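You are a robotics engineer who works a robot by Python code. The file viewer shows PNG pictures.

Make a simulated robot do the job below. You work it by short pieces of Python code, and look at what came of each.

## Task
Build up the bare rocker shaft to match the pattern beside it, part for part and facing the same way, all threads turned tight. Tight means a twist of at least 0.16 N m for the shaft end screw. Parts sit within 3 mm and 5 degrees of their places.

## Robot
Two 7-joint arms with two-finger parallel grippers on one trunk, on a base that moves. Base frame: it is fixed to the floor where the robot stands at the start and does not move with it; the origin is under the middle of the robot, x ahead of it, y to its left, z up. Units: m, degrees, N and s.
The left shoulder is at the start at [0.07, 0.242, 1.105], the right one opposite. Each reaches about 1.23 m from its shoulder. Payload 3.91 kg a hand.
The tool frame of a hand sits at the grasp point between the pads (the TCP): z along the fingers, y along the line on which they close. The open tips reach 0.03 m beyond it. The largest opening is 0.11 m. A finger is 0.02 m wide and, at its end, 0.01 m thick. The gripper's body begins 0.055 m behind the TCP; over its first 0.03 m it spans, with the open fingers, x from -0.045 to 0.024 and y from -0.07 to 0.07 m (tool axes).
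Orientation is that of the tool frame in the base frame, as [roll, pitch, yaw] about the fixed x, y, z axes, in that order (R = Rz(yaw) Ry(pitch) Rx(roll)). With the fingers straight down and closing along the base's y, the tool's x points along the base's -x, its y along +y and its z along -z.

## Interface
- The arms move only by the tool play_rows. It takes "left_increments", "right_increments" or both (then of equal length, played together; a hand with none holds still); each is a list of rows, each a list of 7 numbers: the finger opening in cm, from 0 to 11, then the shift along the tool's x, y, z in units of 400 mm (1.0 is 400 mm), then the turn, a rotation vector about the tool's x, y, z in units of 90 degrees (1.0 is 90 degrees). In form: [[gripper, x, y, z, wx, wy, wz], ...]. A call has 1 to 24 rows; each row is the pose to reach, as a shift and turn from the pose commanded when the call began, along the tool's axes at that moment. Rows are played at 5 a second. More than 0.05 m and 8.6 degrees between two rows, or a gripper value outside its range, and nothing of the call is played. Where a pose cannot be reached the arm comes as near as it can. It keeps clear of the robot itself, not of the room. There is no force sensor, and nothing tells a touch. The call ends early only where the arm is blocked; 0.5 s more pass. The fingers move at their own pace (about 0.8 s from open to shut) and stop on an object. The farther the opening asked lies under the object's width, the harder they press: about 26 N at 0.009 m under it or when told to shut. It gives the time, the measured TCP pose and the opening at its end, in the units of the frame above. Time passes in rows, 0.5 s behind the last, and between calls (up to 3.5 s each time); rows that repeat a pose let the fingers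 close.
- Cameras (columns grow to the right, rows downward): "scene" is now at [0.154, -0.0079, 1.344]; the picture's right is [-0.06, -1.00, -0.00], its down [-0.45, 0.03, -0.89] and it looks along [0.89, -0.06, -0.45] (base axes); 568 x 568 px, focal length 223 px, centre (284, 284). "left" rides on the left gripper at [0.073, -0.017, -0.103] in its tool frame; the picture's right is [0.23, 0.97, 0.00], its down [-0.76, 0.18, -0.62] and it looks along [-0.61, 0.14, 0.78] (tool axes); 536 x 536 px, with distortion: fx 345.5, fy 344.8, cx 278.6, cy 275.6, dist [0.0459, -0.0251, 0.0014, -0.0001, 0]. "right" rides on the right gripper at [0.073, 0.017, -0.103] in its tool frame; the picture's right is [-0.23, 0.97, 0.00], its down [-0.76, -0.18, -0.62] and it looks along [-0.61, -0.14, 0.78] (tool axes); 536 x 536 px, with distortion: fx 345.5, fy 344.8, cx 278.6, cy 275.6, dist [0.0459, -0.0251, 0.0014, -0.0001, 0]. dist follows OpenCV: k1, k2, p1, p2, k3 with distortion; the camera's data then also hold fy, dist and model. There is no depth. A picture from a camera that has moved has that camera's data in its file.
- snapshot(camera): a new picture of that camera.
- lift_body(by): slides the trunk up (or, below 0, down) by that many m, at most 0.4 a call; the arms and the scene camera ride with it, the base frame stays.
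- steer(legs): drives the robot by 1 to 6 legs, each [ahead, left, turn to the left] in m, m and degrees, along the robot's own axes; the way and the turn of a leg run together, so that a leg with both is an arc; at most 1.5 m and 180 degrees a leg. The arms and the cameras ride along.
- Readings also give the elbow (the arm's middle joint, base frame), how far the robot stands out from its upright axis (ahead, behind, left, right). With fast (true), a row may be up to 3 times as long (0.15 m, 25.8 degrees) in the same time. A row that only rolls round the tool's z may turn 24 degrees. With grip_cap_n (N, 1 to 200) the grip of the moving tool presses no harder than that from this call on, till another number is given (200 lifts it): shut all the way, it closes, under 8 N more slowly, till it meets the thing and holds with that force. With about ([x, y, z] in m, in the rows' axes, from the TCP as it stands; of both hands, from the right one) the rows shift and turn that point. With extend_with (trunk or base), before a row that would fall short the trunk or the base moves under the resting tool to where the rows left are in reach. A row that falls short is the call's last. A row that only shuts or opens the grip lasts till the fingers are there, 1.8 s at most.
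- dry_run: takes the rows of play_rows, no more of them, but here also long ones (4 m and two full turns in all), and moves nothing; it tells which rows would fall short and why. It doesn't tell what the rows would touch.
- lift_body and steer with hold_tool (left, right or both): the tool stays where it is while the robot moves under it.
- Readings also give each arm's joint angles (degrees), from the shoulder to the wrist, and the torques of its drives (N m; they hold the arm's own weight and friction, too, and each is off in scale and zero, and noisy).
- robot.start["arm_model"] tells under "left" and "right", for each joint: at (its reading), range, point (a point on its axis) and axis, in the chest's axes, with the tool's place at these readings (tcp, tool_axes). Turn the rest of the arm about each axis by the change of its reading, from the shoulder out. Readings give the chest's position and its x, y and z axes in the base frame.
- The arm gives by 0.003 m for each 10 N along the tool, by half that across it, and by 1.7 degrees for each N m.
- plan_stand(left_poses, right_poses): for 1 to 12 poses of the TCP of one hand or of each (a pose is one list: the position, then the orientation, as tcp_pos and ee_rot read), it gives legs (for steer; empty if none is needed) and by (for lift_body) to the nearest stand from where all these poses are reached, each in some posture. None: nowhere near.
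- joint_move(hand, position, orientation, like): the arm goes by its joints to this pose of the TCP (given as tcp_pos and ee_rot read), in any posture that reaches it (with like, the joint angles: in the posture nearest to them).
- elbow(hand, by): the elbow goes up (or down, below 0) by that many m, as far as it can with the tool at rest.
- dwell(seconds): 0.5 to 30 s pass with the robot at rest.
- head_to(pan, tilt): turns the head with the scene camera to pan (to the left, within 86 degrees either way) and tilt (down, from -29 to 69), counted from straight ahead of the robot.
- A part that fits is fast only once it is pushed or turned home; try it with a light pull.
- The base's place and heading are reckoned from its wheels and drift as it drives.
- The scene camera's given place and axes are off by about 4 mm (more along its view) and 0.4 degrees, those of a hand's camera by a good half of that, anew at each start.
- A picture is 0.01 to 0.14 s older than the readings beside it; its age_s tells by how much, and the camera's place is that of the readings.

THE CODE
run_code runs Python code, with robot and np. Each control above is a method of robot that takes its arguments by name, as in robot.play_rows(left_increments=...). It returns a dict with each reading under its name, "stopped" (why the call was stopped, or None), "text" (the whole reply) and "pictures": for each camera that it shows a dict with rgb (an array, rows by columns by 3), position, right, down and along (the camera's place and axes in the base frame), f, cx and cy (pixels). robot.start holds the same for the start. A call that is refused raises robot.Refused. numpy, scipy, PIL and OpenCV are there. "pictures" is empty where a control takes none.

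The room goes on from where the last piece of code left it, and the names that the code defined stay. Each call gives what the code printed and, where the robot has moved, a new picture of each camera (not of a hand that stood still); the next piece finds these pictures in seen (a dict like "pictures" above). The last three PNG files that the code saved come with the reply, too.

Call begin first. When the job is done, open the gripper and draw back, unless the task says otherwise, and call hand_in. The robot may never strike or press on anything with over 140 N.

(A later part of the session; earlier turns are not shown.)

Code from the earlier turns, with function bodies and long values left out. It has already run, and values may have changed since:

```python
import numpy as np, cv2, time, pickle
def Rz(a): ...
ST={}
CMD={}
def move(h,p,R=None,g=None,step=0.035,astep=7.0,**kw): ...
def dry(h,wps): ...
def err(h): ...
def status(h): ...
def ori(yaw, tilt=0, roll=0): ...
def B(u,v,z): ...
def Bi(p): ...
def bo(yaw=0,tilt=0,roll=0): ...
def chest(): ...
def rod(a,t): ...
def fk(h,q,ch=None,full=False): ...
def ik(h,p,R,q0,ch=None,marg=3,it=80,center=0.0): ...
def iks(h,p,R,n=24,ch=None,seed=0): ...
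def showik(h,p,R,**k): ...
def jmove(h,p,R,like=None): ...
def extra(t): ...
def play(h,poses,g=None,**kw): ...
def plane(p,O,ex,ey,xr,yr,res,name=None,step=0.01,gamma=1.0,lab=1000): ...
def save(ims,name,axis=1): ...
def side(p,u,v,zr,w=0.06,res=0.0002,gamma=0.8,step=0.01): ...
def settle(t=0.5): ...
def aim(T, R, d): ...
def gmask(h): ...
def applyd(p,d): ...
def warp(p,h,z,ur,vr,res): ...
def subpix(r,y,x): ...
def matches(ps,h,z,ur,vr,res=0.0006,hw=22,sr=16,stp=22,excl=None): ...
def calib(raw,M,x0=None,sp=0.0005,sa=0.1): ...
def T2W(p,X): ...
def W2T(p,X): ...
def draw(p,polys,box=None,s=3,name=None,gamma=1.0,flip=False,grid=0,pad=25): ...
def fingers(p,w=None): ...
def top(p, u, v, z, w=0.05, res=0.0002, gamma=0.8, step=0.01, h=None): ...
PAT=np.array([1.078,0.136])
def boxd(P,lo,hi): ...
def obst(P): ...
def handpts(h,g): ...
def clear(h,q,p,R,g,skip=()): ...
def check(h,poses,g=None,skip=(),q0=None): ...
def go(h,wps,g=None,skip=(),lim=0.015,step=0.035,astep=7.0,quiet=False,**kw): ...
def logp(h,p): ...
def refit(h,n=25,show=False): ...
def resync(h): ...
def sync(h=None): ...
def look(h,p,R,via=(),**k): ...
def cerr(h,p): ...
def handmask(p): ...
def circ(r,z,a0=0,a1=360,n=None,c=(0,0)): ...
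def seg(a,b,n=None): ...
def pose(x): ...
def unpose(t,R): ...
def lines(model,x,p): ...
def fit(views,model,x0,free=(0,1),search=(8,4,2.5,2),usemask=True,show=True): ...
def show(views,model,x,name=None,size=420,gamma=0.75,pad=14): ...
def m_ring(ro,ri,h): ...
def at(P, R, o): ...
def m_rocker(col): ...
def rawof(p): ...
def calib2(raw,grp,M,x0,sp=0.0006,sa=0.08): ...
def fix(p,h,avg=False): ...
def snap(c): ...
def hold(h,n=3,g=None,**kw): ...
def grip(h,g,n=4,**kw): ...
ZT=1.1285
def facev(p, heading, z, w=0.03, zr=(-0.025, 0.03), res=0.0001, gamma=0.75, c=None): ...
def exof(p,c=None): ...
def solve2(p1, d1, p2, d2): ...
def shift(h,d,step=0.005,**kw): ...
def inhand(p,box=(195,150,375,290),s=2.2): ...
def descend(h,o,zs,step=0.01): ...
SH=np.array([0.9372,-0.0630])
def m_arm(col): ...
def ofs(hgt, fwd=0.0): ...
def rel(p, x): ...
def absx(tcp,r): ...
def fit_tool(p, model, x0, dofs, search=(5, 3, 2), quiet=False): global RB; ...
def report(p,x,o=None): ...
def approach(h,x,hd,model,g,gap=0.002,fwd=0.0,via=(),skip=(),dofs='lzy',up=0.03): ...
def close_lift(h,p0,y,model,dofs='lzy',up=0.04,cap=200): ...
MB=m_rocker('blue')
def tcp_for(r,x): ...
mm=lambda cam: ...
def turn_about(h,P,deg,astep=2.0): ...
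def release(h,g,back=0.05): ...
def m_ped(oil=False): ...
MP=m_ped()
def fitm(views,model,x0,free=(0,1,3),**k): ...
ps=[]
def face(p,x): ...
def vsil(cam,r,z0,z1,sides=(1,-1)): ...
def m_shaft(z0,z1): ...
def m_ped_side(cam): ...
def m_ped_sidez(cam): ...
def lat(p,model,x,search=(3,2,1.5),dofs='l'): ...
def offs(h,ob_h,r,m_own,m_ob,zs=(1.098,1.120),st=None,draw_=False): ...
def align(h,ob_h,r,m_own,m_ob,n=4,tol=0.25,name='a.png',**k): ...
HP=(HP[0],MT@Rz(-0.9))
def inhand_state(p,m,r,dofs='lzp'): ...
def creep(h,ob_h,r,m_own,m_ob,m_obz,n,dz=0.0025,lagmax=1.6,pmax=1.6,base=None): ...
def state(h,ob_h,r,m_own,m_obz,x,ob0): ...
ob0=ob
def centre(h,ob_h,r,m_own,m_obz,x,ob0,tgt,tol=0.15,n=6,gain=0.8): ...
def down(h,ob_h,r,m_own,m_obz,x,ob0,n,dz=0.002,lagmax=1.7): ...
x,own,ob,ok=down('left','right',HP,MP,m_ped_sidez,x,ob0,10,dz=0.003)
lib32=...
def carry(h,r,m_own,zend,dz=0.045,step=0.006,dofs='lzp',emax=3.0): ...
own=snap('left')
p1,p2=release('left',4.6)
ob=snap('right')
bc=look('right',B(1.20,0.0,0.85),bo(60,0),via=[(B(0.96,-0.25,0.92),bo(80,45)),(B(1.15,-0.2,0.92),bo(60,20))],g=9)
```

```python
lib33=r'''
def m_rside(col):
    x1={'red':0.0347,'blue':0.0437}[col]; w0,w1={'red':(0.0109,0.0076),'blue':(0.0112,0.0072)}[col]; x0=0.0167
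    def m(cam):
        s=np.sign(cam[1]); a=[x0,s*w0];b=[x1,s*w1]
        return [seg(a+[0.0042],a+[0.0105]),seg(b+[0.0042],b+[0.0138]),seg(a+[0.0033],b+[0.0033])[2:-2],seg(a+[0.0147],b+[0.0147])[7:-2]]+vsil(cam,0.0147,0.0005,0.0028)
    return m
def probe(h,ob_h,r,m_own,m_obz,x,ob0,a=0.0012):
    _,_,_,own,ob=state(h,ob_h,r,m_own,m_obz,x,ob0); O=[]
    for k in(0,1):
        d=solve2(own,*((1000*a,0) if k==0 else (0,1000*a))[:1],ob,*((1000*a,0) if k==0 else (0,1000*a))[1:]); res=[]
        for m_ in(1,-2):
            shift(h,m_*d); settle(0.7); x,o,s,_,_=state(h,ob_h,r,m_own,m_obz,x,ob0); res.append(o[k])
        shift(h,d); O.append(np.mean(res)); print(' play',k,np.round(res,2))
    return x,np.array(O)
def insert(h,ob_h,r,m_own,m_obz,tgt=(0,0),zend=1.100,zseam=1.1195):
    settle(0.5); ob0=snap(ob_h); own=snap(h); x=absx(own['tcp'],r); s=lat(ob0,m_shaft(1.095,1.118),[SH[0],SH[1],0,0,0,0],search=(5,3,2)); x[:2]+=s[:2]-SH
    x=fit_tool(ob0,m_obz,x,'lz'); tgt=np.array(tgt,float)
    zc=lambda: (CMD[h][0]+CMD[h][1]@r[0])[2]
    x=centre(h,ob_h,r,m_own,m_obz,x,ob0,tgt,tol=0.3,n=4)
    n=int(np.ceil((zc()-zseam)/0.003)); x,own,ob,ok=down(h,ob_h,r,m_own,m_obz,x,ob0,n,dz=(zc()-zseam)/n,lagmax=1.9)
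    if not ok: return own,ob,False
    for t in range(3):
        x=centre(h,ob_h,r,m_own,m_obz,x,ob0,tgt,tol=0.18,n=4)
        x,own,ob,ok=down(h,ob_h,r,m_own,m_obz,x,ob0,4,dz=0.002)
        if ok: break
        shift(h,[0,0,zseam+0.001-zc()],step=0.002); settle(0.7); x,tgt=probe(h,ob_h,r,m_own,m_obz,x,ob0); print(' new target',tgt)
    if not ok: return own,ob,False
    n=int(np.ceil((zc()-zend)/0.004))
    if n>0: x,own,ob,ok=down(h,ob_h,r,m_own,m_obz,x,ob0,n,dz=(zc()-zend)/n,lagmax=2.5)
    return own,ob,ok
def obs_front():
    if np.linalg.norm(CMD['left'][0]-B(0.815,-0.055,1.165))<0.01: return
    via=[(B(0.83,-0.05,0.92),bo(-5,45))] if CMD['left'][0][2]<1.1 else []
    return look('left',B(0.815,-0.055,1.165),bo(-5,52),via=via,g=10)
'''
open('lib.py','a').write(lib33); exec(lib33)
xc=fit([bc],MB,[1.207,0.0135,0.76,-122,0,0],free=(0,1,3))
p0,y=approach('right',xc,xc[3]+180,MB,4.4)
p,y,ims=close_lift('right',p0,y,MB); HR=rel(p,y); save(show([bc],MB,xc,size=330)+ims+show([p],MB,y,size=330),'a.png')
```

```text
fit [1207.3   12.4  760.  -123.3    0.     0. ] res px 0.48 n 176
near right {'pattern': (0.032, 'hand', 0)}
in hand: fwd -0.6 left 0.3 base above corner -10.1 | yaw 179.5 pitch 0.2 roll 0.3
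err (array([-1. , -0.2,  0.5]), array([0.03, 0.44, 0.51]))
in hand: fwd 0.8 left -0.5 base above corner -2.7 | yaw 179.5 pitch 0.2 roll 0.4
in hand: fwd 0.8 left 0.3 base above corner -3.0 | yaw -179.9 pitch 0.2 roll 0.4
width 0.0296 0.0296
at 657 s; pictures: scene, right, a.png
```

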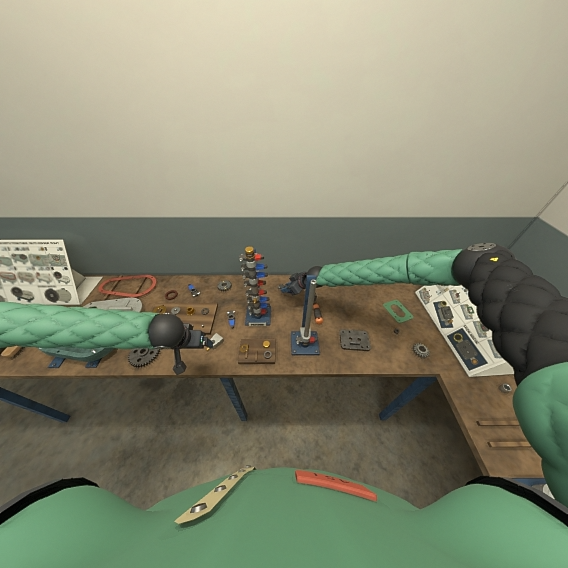

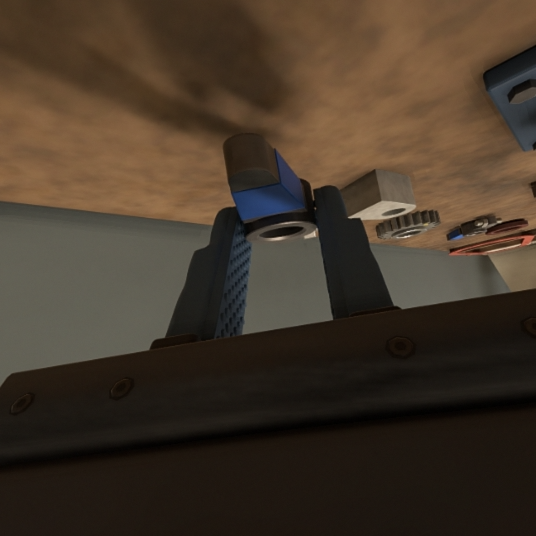

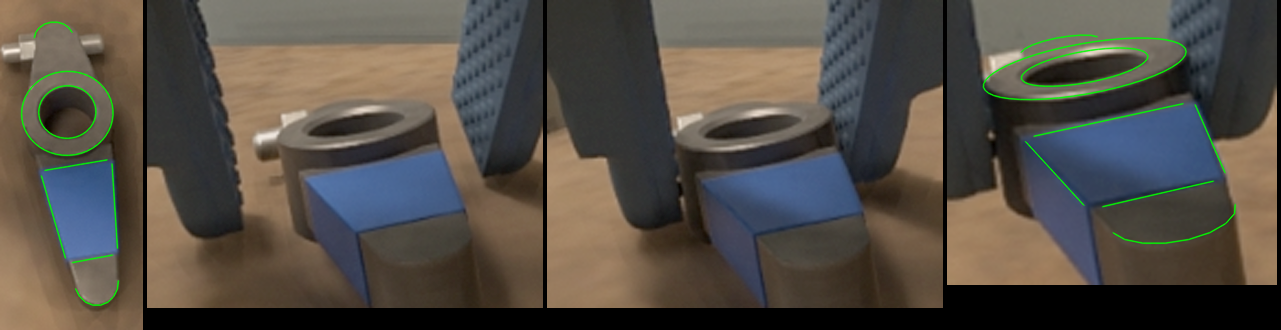

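```python
lib34=r'''
c45=np.sqrt(0.5); MT=np.array([[-c45,0,c45],[0,1,0],[-c45,0,-c45]]).T
def level(r):
    M=MT.T@r[1]; return (r[0],MT@Rz(np.degrees(np.arctan2(M[1,0],M[0,0]))))
YR=-88.2
def both(own,ob,z,w1=0.025,w2=0.06,name='b.png',zr=(-0.02,0.035),res=0.00012):
    save([facev(own,0,z,w=w1,zr=zr,res=res),facev(ob,0,z,w=w2,zr=zr,res=res)],name)
'''
open('lib.py','a').write(lib34); exec(lib34)
HR=level(HR); P_,R_=tcp_for(HR,[SH[0],SH[1],ZT+0.03,YR,0,0])
go('right',[(B(1.13,-0.14,0.92),bo(60,45)),(B(1.03,-0.20,1.05),bo(75,45)),(B(0.95,-0.17,1.18),bo(88,45)),(P_,R_)])
obs_front()
move('right',*tcp_for(HR,[SH[0],SH[1],ZT+0.003,YR,0,0]),step=0.008); settle(0.8)
own,ob,o,ims=offs('right','left',HR,MB,m_rside('blue'),draw_=True); print(o); save(ims,'a.png'); both(own,ob,ZT)
```

```text
near right {'shaft': (0.031, 'hand', 17)}
[-0.21511496377915323, -0.6066622670492521]
at 669 s; pictures: scene, right, left, a.png, b.png
```

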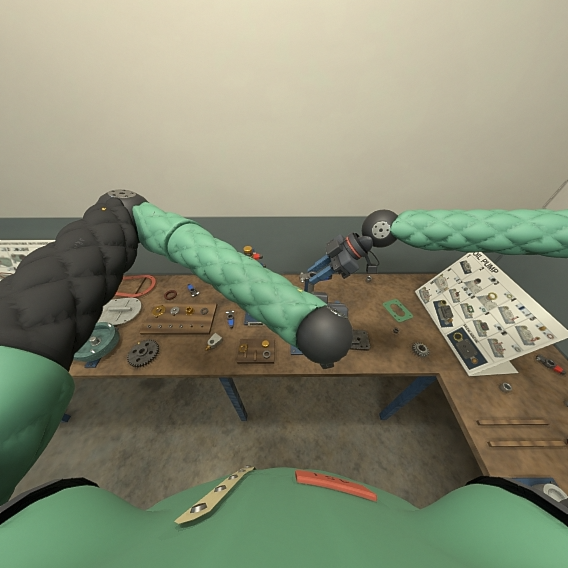

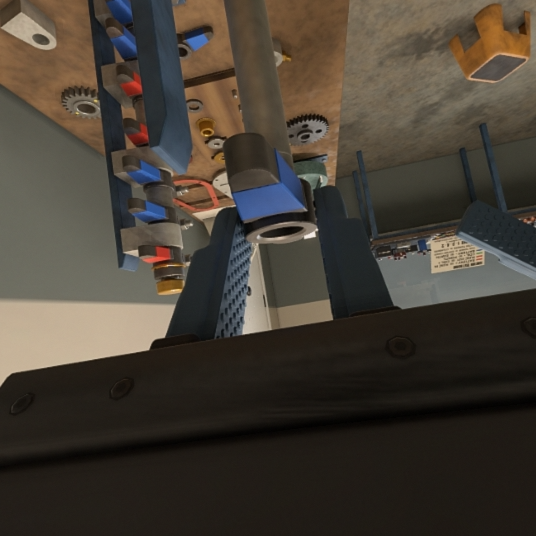

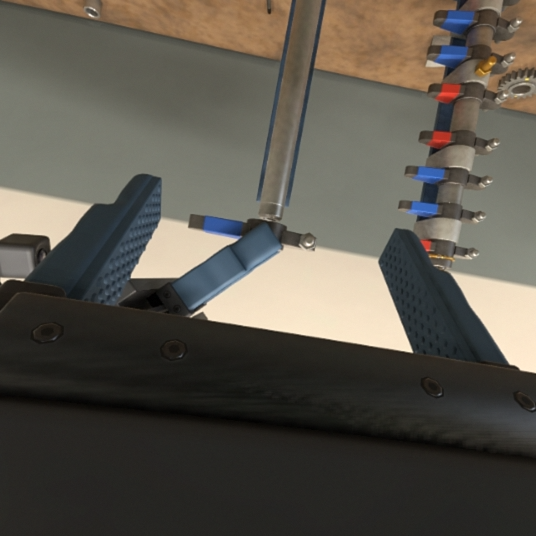

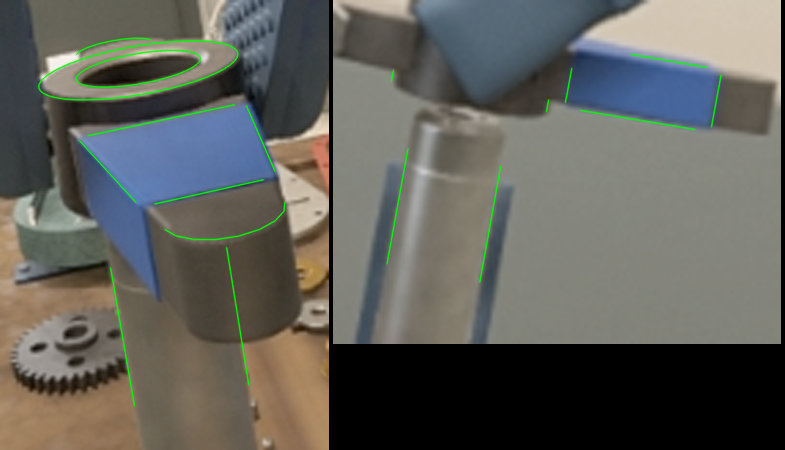

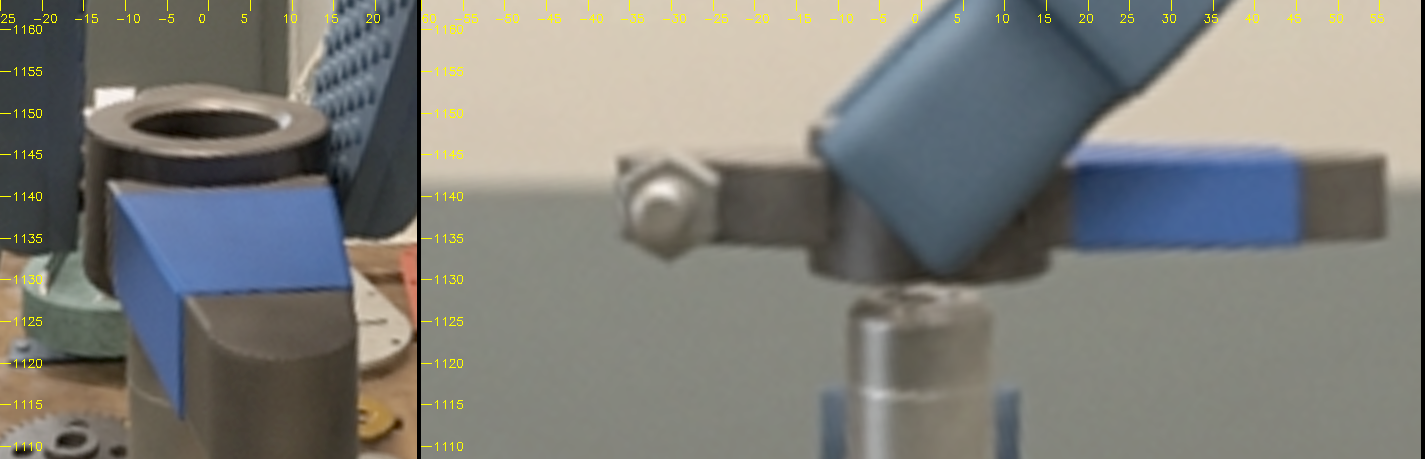

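```python
lib35=r'''
def state(h,ob_h,r,m_own,m_obz,x,ob0):
    own=snap(h); ob=snap(ob_h); ob.update({k:ob0[k] for k in('position','right','down','along','tcp')})
    x=fit_tool(ob,m_obz,x,'lz',search=(5,2.5,2)); zb=min(x[2],1.124)
    s1=lat(own,m_shaft(zb-0.05,zb-0.024),[SH[0],SH[1],0,0,0,0],search=(5,3,2,1.5)); s2=lat(ob,m_shaft(zb-0.035,zb-0.010),[SH[0],SH[1],0,0,0,0],search=(3.5,2,1.5)); xo=absx(own['tcp'],r)
    o=((B(*s1[:3])-B(*xo[:3]))@exof(own)*1000,(B(*s2[:3])-B(*x[:3]))@exof(ob)*1000)
    return x,o,inhand_state(own,m_own,r),own,ob
'''
open('lib.py','a').write(lib35); exec(lib35)
own,ob,ok=insert('right','left',HR,MB,m_rside('blue'),tgt=(0,0.4)); print(ok); both(own,ob,1.105)
```

```text
centre 1131.8 [-0.69 -0.61]
 centre 1131.8 [0.02 0.04]
 centre 1131.9 [0.07 0.69]
 down z 1130.2 lag 0.7 [-0.27  0.54] [-0.05 -0.13]
 down z 1127.3 lag 0.2 [-0.55  1.11] [-0.05 -0.17]
 down z 1124.4 lag -0.3 [0.68 0.95] [-0.05 -0.15]
 down z 1122.4 lag 0.1 [0.54 1.11] [-0.07 -0.1 ]
 down z 1120.3 lag 0.4 [0.64 0.91] [-0.08 -0.12]
 centre 1120.3 [0.62 0.87]
 centre 1120.5 [0.2  0.74]
 centre 1120.6 [-0.24  0.53]
 centre 1120.2 [-0.   -0.28]
 centre 1120.3 [-0.35  0.46]
 down z 1118.4 lag 0.1 [-0.03  1.05] [-0.07 -0.13]
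 down z 1116.4 lag 0.1 [-0.16  0.64] [-0.08 -0.12]
 down z 1114.3 lag 0.0 [-0.29  0.48] [-0.13 -0.08]
 down z 1113.2 lag 0.9 [-0.21  0.71] [-0.12 -0.06]
 down z 1109.0 lag -0.4 [0.04 0.79] [ 0.01 -0.27]
 down z 1105.4 lag -0.2 [0.02 0.82] [ 0.07 -0.33]
 down z 1100.7 lag -1.1 [-0.21  0.53] [ 0.05 -0.28]
True
at 692 s; pictures: scene, right, b.png
```

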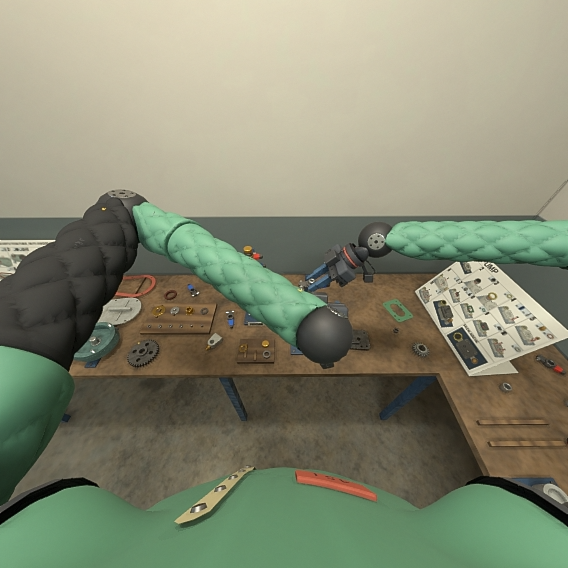

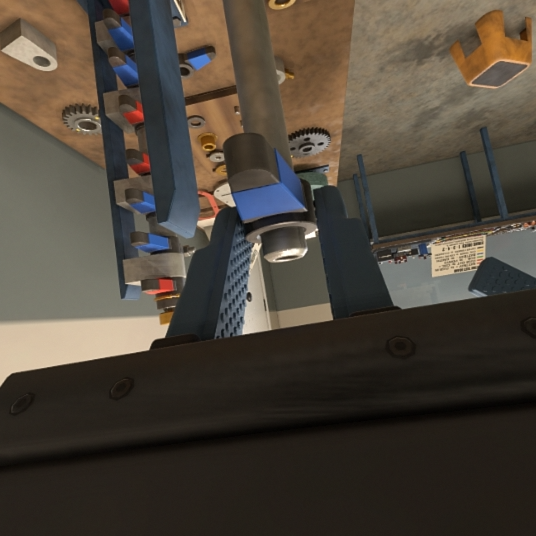

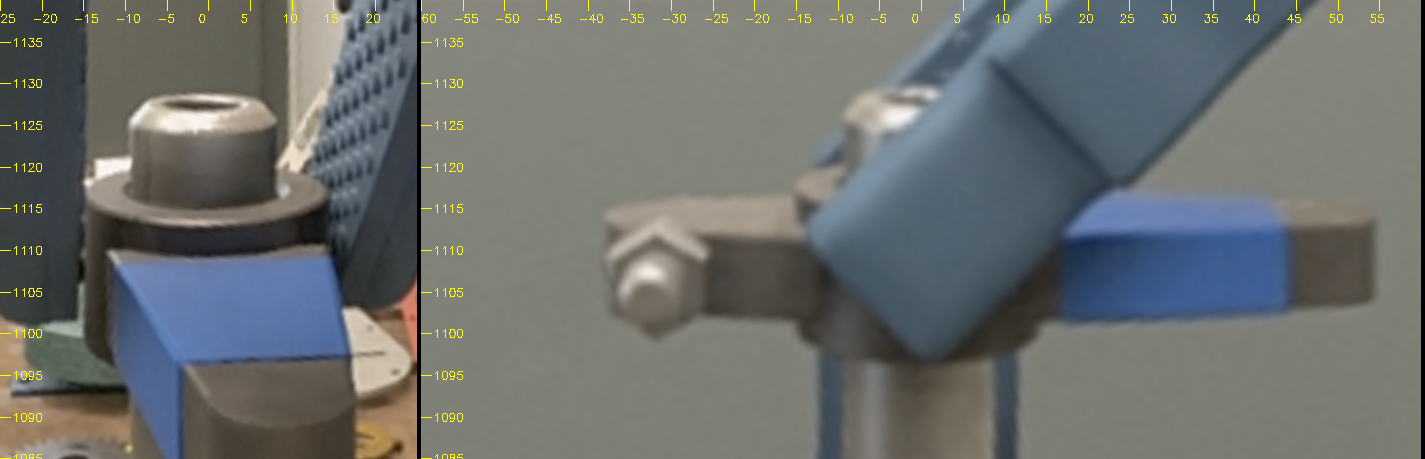

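```python
lib36=r'''
def seat_rocker(h,r,m,zs,col,name='a.png'):
    own,ok=carry(h,r,m,zs+0.006,dz=0.07,step=0.008)
    if not ok: save([inhand(own)],name); return
    settle(); own=snap(h); y=fit_tool(own,m,absx(own['tcp'],r),'lzy'); print('before',np.r_[y[:3]*1000,y[3]].round(1))
    if abs(YR-y[3])>0.7: turn_about(h,CMD[h][0]+CMD[h][1]@r[0],YR-y[3])
    shift(h,[0,0,-0.0058],step=0.002); settle(); own=snap(h); y=fit_tool(own,m,absx(own['tcp'],r),'lzy'); print('seated',np.r_[y[:3]*1000,y[3]].round(1),cerr(h,own)[0])
    p1,p2=release(h,3.8); y[:2]=SH; y2=fit_tool(p2,m,y,'lzy'); print('released',np.r_[y2[:3]*1000,y2[3]].round(1))
    save([inhand(own,(180,90,380,290),2),inhand(p1,(180,90,380,290),2)]+show([p2],m,y2,size=400),name)
'''
open('lib.py','a').write(lib36); exec(lib36)
seat_rocker('right',HR,MB,0.8335,'blue')
go('right',[(B(0.95,-0.22,0.95),bo(88,45))],skip=('shaft',))
sp=look('right',B(1.27,-0.417,0.85),bo(0,10),via=[(B(1.15,-0.35,0.92),bo(30,20))],g=8); status('right')
save([top(sp,1.295,-0.417,0.782,0.035,0.00015)],'b.png')
```

```text
z cmd 1030.0 err [-0.9 -0.6  0.2] slip 0.00 pitch -0.09 0.0296
 z cmd 960.0 err [-1.  -0.8  0.4] slip 0.00 pitch -0.05 0.0296
 z cmd 890.0 err [-0.5  0.  -0.3] slip -0.01 pitch -0.02 0.0296
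 z cmd 839.5 err [-0.1 -0.5 -0.7] slip 0.01 pitch -0.06 0.0296
before [936.8 -62.5 838.8 -87.9]
seated [936.  -62.8 833.7 -88.1] [-1.  -0.8  0. ]
released [936.7 -63.  833.8 -88. ]
right tcp [ 1.3257 -0.1484  0.8497] [179.8, 10.0, -168.2] w 0.0799 err mm [-2.7  0.1 -0.3] deg [0.19 0.04 0.04] 
  q [83.2, 41.8, -117.5, 66.9, 92.7, -49.0, 27.3] elbow [0.9151, -0.3732, 1.3047]
at 712 s; pictures: scene, right, a.png, b.png
```

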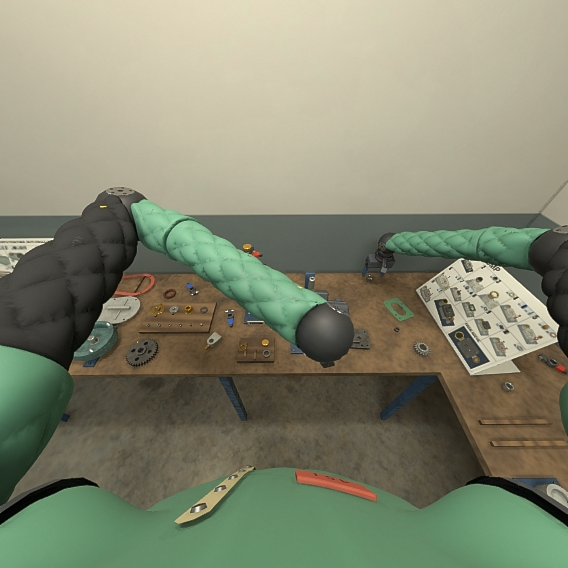

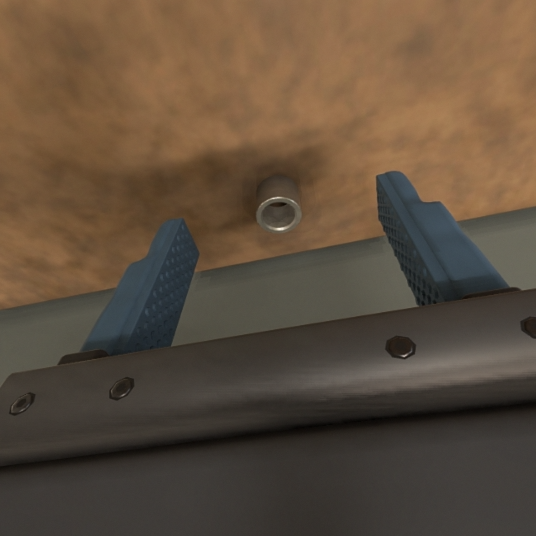

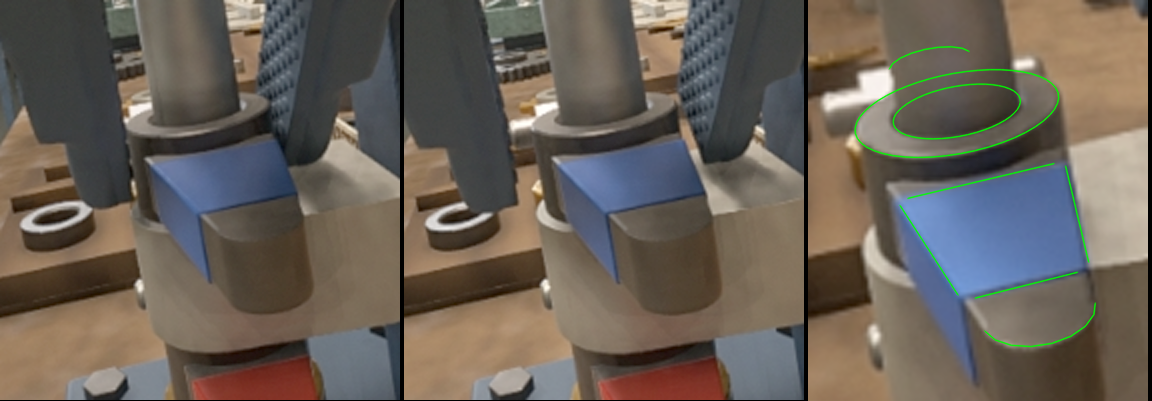

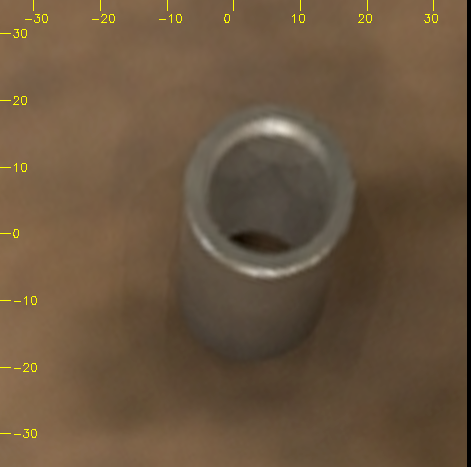

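```python
MS=m_ring(0.0127,0.0092,0.022); ML=m_ring(0.0127,0.0092,0.036)
xs=fit([sp],MS,[1.301,-0.4222,0.76,0,0,0],free=(0,1))
p0,y=approach('right',xs,25,MS,4.0,dofs='lz',up=0.035)
save(show([sp],MS,xs,size=330)+show([p0],MS,y,size=330),'a.png')
```

```text
fit [1301.1 -422.3  760.     0.     0.     0. ] res px 0.25 n 148
near right {'wall': (0.034, 'hand', 6)}
in hand: fwd 0.0 left -0.7 base above corner -11.2 | yaw -24.9 pitch -0.1 roll -0.2
err (array([ 0. , -0.3,  0.1]), array([ 0.16,  0.15, -0.14]))
in hand: fwd 0.1 left -0.5 base above corner -3.9 | yaw -24.9 pitch -0.2 roll -0.2
at 719 s; pictures: scene, right, a.png
```

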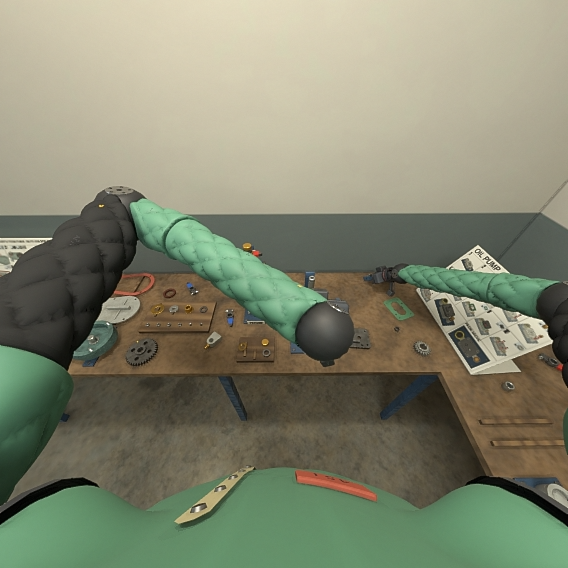

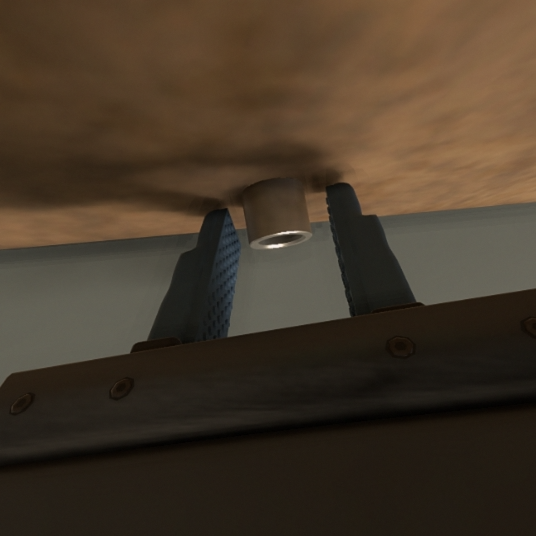

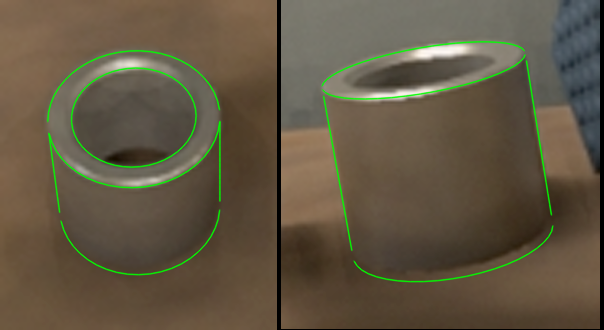

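```python
lib37=r'''
def m_cyl_side(r,hh=0.011):
    def m(cam):
        a=np.degrees(np.arctan2(cam[1],cam[0]))
        return vsil(cam,r,0.001,hh)+[circ(r,0,a+35,a+70,6),circ(r,0,a-70,a-35,6)]
    return m
'''
open('lib.py','a').write(lib37); exec(lib37)
p,y,ims=close_lift('right',p0,y,MS,dofs='lz'); HS=(rel(p,y)[0],MT)
P_,R_=tcp_for(HS,[SH[0],SH[1],ZT+0.03,90,0,0])
go('right',[(B(1.2,-0.38,0.92),bo(40,45)),(B(1.03,-0.24,1.08),bo(75,45)),(B(0.95,-0.17,1.18),bo(88,45)),(P_,R_)])
move('right',*tcp_for(HS,[SH[0],SH[1],ZT+0.003,90,0,0]),step=0.008); settle(0.8)
MSS=m_cyl_side(0.0127)
own,ob,o,ims=offs('right','left',HS,MS,MSS,draw_=True); print(o); save(ims,'a.png'); both(own,ob,ZT,w2=0.03)
```

```text
in hand: fwd 0.1 left 0.4 base above corner -2.7 | yaw -24.9 pitch -0.2 roll -0.2
width 0.0246 0.0246
near right {'shaft': (0.031, 'hand', 18)}
[-0.2476916143906744, 0.18551443714096094]
at 729 s; pictures: scene, right, a.png, b.png
```

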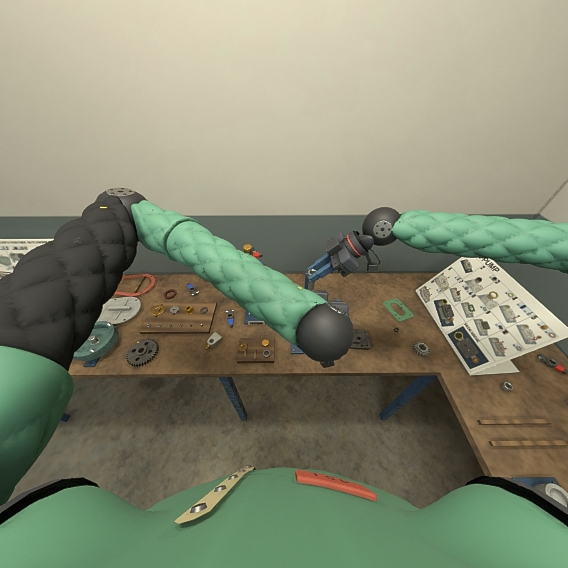

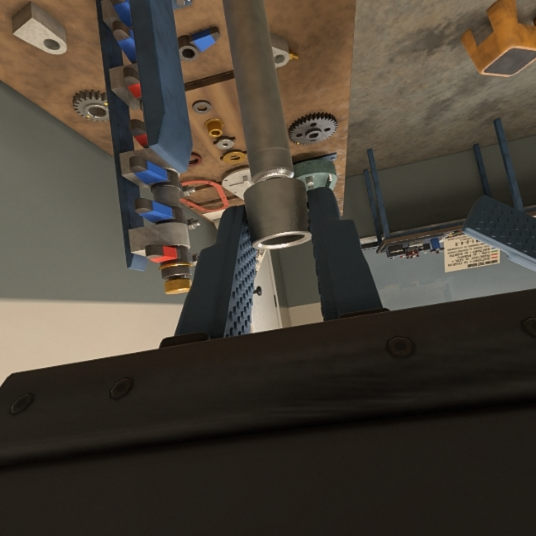

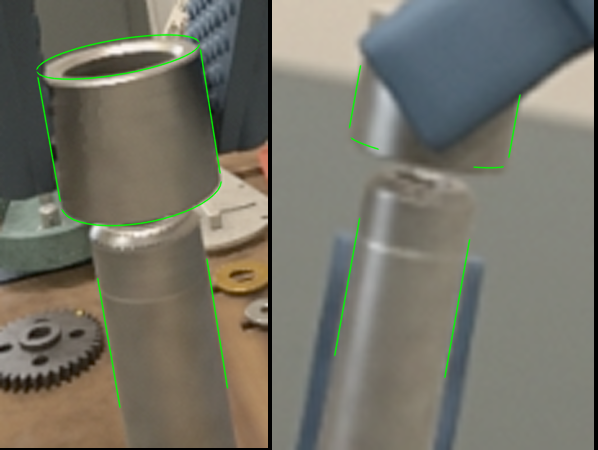

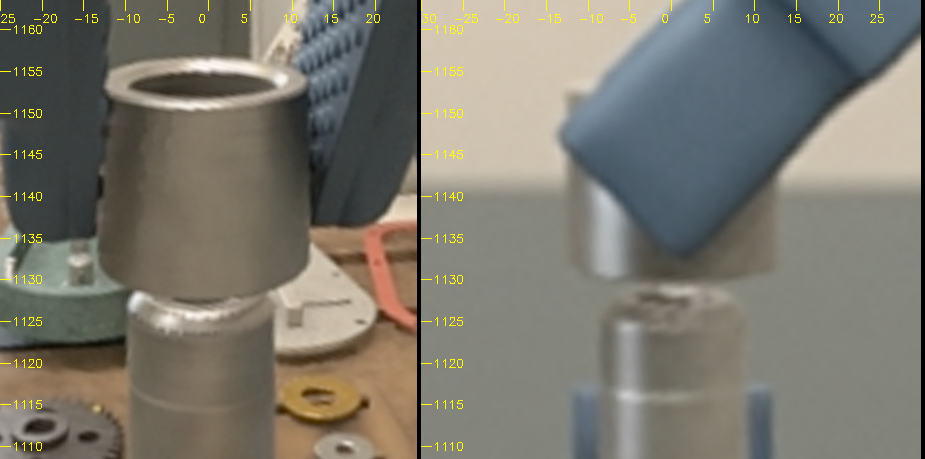

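```python
lib38=r'''
def seat(h,r,m,zs,g,name='a.png',dofs='lzp'):
    own,ok=carry(h,r,m,zs+0.006,dz=0.07,step=0.008,dofs=dofs)
    if not ok: save([inhand(own)],name); return
    shift(h,[0,0,-0.0057],step=0.002); settle(); own=snap(h); print('seated',cerr(h,own)[0])
    p1,p2=release(h,g)
    save([inhand(own,(180,90,380,290),2),inhand(p1,(180,90,380,290),2),inhand(p2,(170,50,370,250),2)],name); return p2
'''
open('lib.py','a').write(lib38); exec(lib38)
own,ob,ok=insert('right','left',HS,MS,MSS); print(ok); both(own,ob,1.105,w2=0.03)
if ok: p2=seat('right',HS,MS,0.8517,3.5)
```

```text
centre 1131.9 [-0.32  0.23]
 centre 1131.0 [0.4  1.01]
 centre 1130.6 [-0.17 -0.25]
 down z 1128.5 lag 0.3 [-0.07 -0.22] [-0.44  2.24]
 down z 1125.6 lag -0.2 [ 0.63 -0.19] [-0.4   2.45]
 down z 1123.6 lag 0.3 [ 0.23 -0.11] [-0.38  2.5 ]
 down z 1121.2 lag 0.3 [ 0.25 -0.01] [-0.39  2.55]
 down z 1118.7 lag 0.1 [ 0.13 -0.07] [-0.41  2.39]
 centre 1118.8 [ 0.13 -0.08]
 down z 1116.7 lag -0.1 [ 0.15 -0.17] [-0.4   2.47]
 down z 1115.3 lag 0.5 [-0.07 -0.3 ] [-0.4   2.46]
 down z 1113.3 lag 0.5 [-0.18 -0.36] [-0.38  2.35]
 down z 1111.7 lag 1.0 [ 0.17 -0.23] [-0.39  2.43]
 down z 1108.0 lag 0.1 [-0.22 -0.38] [-0.34  2.9 ]
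 down z 1103.5 lag -0.5 [-0.35 -0.23] [ 0.34 -0.69]
HALT
False
at 746 s; pictures: scene, right, b.png
```

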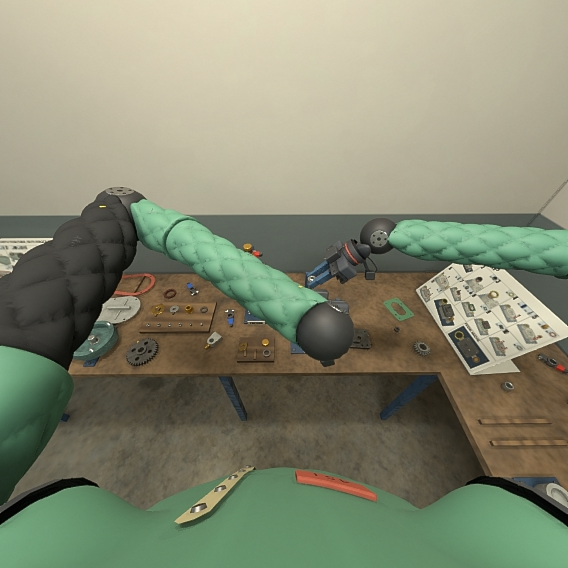

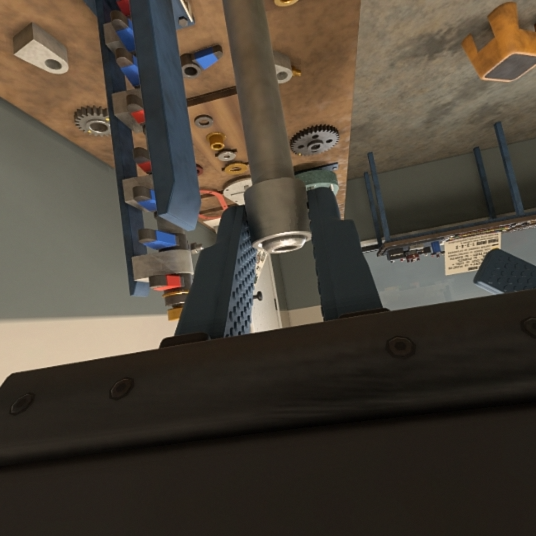

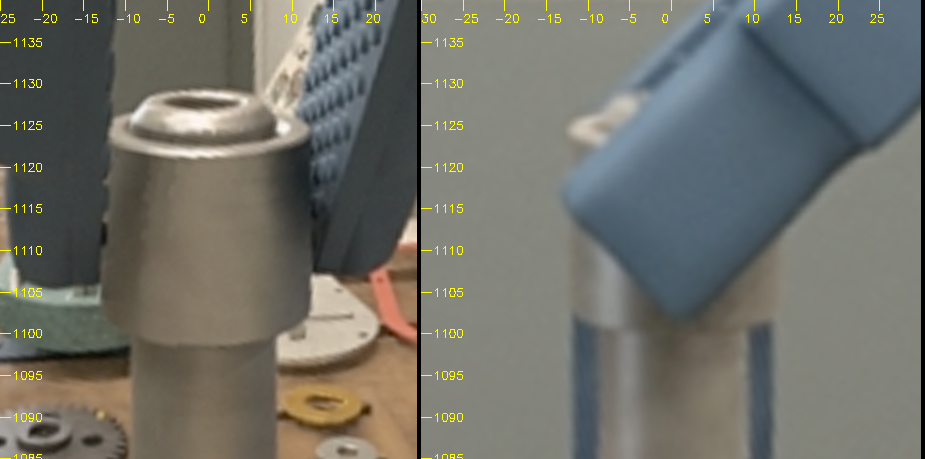

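```python
p2=seat('right',HS,MS,0.8517,3.5,dofs='lz')
print(fit_tool(p2,m_arm('blue'),[SH[0],SH[1],0.8338,-88,0,0],'lzy'))
go('right',[(B(0.95,-0.24,0.97),bo(88,45))],skip=('shaft',))
go('left',[(B(0.83,-0.05,0.93),bo(-5,45)),(B(0.86,0.30,0.92),bo(0,25))],g=8)
ba=look('left',B(1.06,0.30,0.85),bo(10,0),via=[(B(1.0,0.31,0.9),bo(10,5))]); status('left')
save([top(ba,1.07,0.255,0.7747,0.065,0.0002)],'b.png')
```

```text
z cmd 1033.8 err [-1.6  0.   0.4] slip -0.06 pitch -0.00 0.0246
 z cmd 963.8 err [-1.   0.5 -0.1] slip -0.04 pitch -0.00 0.0246
 z cmd 893.8 err [0.1 0.2 1.3] slip -0.10 pitch -0.00 0.0246
 z cmd 857.7 err [-0.4 -0.   0.8] slip -0.06 pitch 0.00 0.0246
seated [-0.3  0.2  1.5]
[  0.937   -0.063    0.8337 -88.4687   0.       0.    ]
left tcp [0.976  0.5078 0.8491] [179.7, 0.0, -158.2] w 0.0802 err mm [-0.3 -2.5 -0.8] deg [0.28 0.11 0.01] 
  q [84.6, 46.0, -119.7, 99.6, 78.6, -57.7, 68.1] elbow [0.6513, 0.7842, 1.3167]
at 768 s; pictures: scene, right, left, a.png, b.png
```

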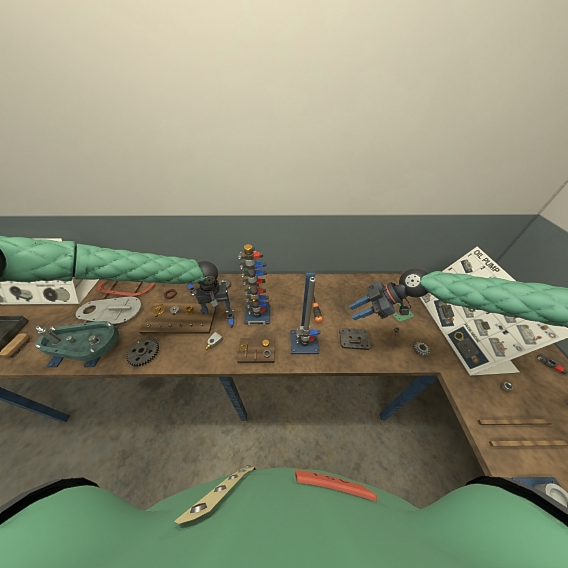

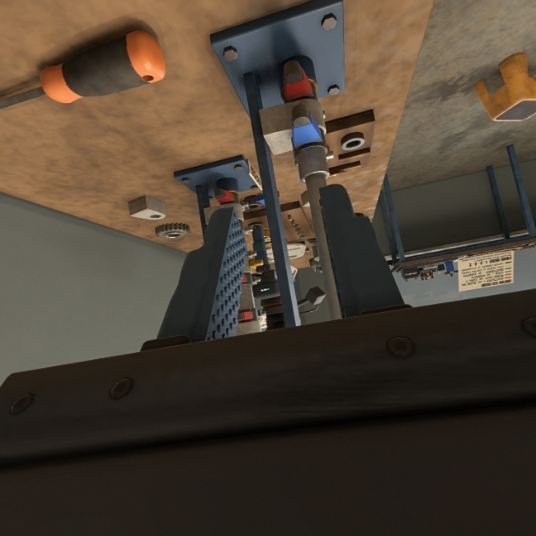

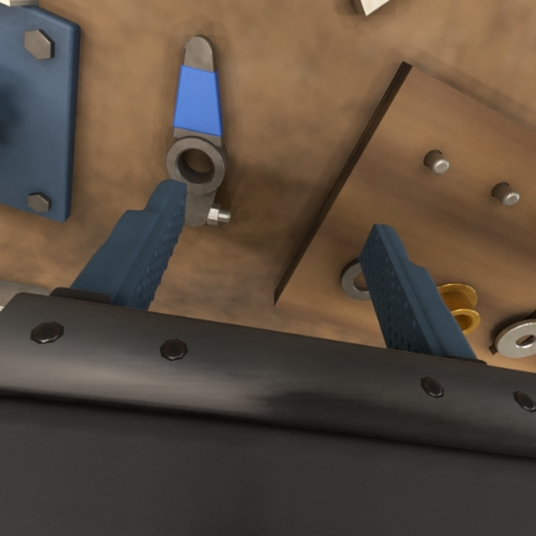

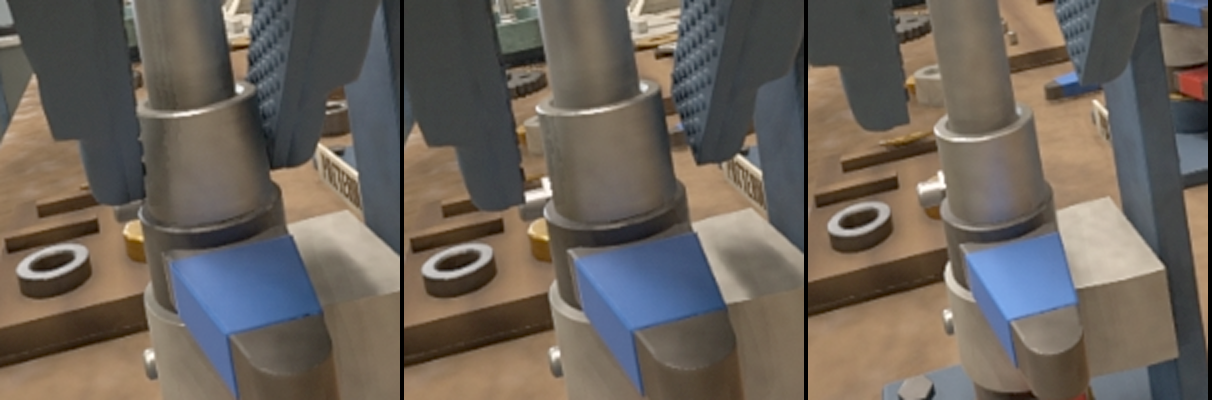

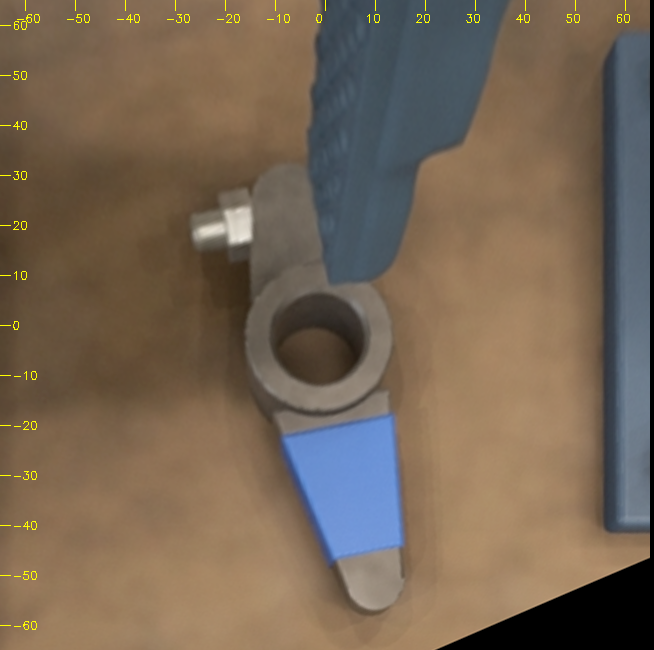

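```python
lib39=r'''
def putdown(h,r,x,g,via=(),skip=(),up=0.04,lim=0.015):
    x=np.array(x,float); P_,R_=tcp_for(r,x)
    go(h,list(via)+[(P_+[0,0,up],R_)],skip=skip,lim=lim); settle(); p=snap(h); logp(h,p); refit(h)
    move(h,P_+[0,0,0.006],R_,step=0.008); move(h,P_+[0,0,0.0005],R_,step=0.002); hold(h,2)
    grip(h,g,3,grip_cap_n=200); shift(h,[0,0,0.045],step=0.012); settle(); return snap(h)
STG=[0.897,-0.165,0.76,180,0,0]
'''
open('lib.py','a').write(lib39); exec(lib39)
xa=fit([ba],MB,[1.0665,0.2565,0.76,-168,0,0],free=(0,1,3))
p0,y=approach('left',xa,xa[3]+180,MB,4.4,via=[(B(1.02,0.27,0.86),bo(11,25))])
p,y,ims=close_lift('left',p0,y,MB,up=0.06); HR=level(rel(p,y))
go('right',[(B(1.0,-0.38,1.02),bo(60,35))])
ps=putdown('left',HR,STG,4.4,via=[(B(0.90,0.24,0.90),bo(5,45)),(B(0.83,0.05,0.90),bo(0,45)),(B(0.84,-0.165,0.88),bo(0,45))])
xs=fit_tool(ps,MB,STG,'lzy'); print(xs); save(ims+show([ps],MB,xs,size=330),'a.png')
```

```text
fit [1066.3  256.8  760.  -165.8    0.     0. ] res px 0.29 n 161
Traceback (most recent call last):
  File "code89", line 12, in <module>
    p0,y=approach('left',xa,xa[3]+180,MB,4.4,via=[(B(1.02,0.27,0.86),bo(11,25))])
         ~~~~~~~~^^^^^^^^^^^^^^^^^^^^^^^^^^^^^^^^^^^^^^^^^^^^^^^^^^^^^^^^^^^^^^^^
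RuntimeError: clearance {'pattern': (-0.0, 'hand', 6)} of 7
at 768 s; pictures: none, as the robot has not moved
```

```python
lib40=r'''
_ob0=obst if 'STACK' not in globals() else _ob0
STACK=[0.874]
def obst(P):
    D=_ob0(P); u,v=PAT
    D['pattern']=np.minimum.reduce([boxd(P,[u-0.018,v-0.02,0.7],[u+0.046,v+0.02,1.145]),boxd(P,[u-0.021,v-0.057,0.7],[u+0.018,v+0.04,1.115]),boxd(P,[u-0.04,v-0.008,0.89],[u,v+0.008,0.915])])
    u,v=SH; D['shaft']=np.minimum(D['shaft'],boxd(P,[u-0.021,v-0.057,0.7],[u+0.018,v+0.04,STACK[0]]))
    if STACK[0]>0.9: D['shaft']=np.minimum(D['shaft'],boxd(P,[u-0.04,v-0.008,0.89],[u,v+0.008,0.915]))
    return D
'''
open('lib.py','a').write(lib40); exec(lib40)
PAT=np.array([1.0775,0.1365])
R=bo(3,45); print(clear('left',None,at(B(*xa[:3]),R,ofs(-0.002)),R,4.4))
p0,y=approach('left',xa,3,MB,4.6,via=[(B(1.02,0.28,0.86),bo(5,25))])
p,y,ims=close_lift('left',p0,y,MB,up=0.06); HR=level(rel(p,y)); save(ims+show([p],MB,y,size=330),'a.png')
```

```text
{'pattern': (0.01574954500275088, 'hand'), 'shaft': (0.20397360030642295, 'hand'), 'wall': (0.27738025849348735, 'hand'), 'bench': (0.0019601551083915474, 'hand'), 'card2': (0.5963869320410925, 'hand'), 'card': (0.8129031594648746, 'hand'), 'other': (0.40185487805603515, 'hand')}
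near left {'pattern': (0.016, 'hand', 6)}
in hand: fwd 1.2 left -0.2 base above corner -10.9 | yaw -169.4 pitch 0.0 roll -0.1
err (array([-1.3, -0.3, -0.2]), array([-0.04,  0.07, -0.18]))
in hand: fwd 1.4 left -0.6 base above corner -3.0 | yaw -169.0 pitch 0.1 roll -0.0
in hand: fwd 1.4 left -0.2 base above corner -2.8 | yaw -168.2 pitch 0.1 roll -0.0
width 0.0291 0.0291
at 777 s; pictures: scene, left, a.png
```

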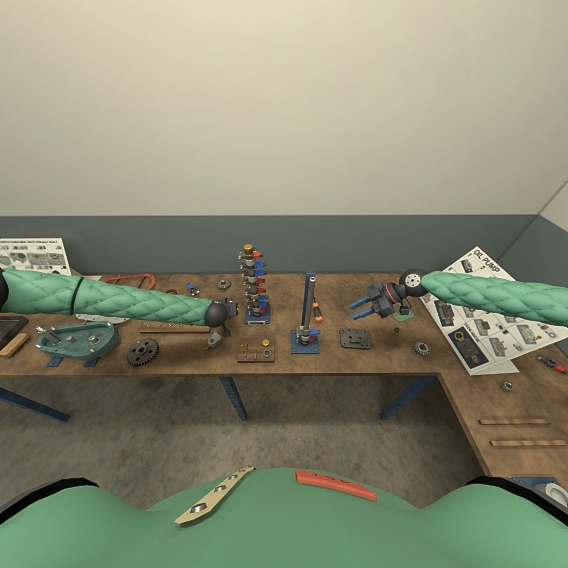

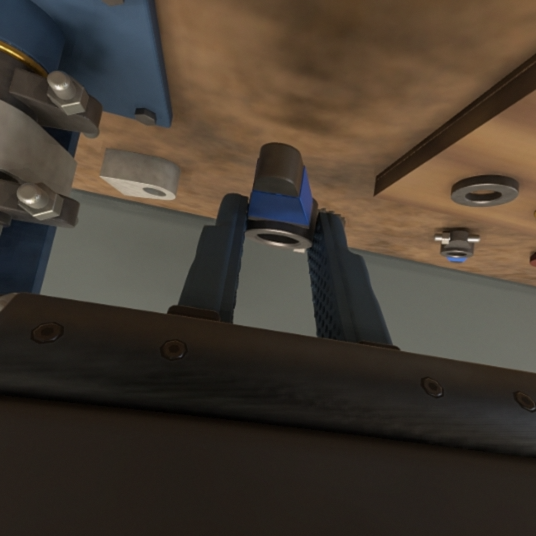

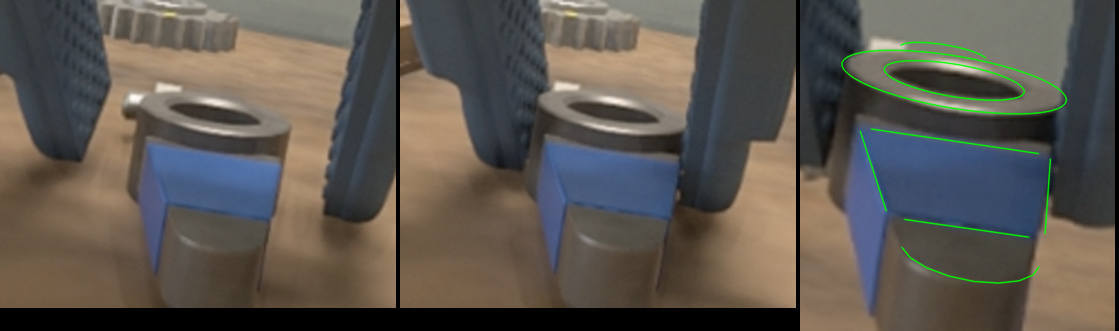

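```python
STG=[0.893,-0.168,0.76,186,0,0]
go('right',[(B(1.0,-0.38,1.02),bo(60,35))])
ps=putdown('left',HR,STG,4.4,via=[(B(0.93,0.27,0.88),bo(3,45)),(B(0.83,0.15,0.90),bo(0,45)),(B(0.82,-0.05,0.89),bo(0,45)),(B(0.83,-0.165,0.87),bo(-5,45))])
xs=fit_tool(ps,MB,STG,'lzy'); print(xs); save(show([ps],MB,xs,size=330),'a.png')
```

```text
near left {'shaft': (0.037, 'hand', 20)}
[   0.893    -0.1685    0.7596 -174.8781    0.        0.    ]
at 789 s; pictures: scene, right, left, a.png
```

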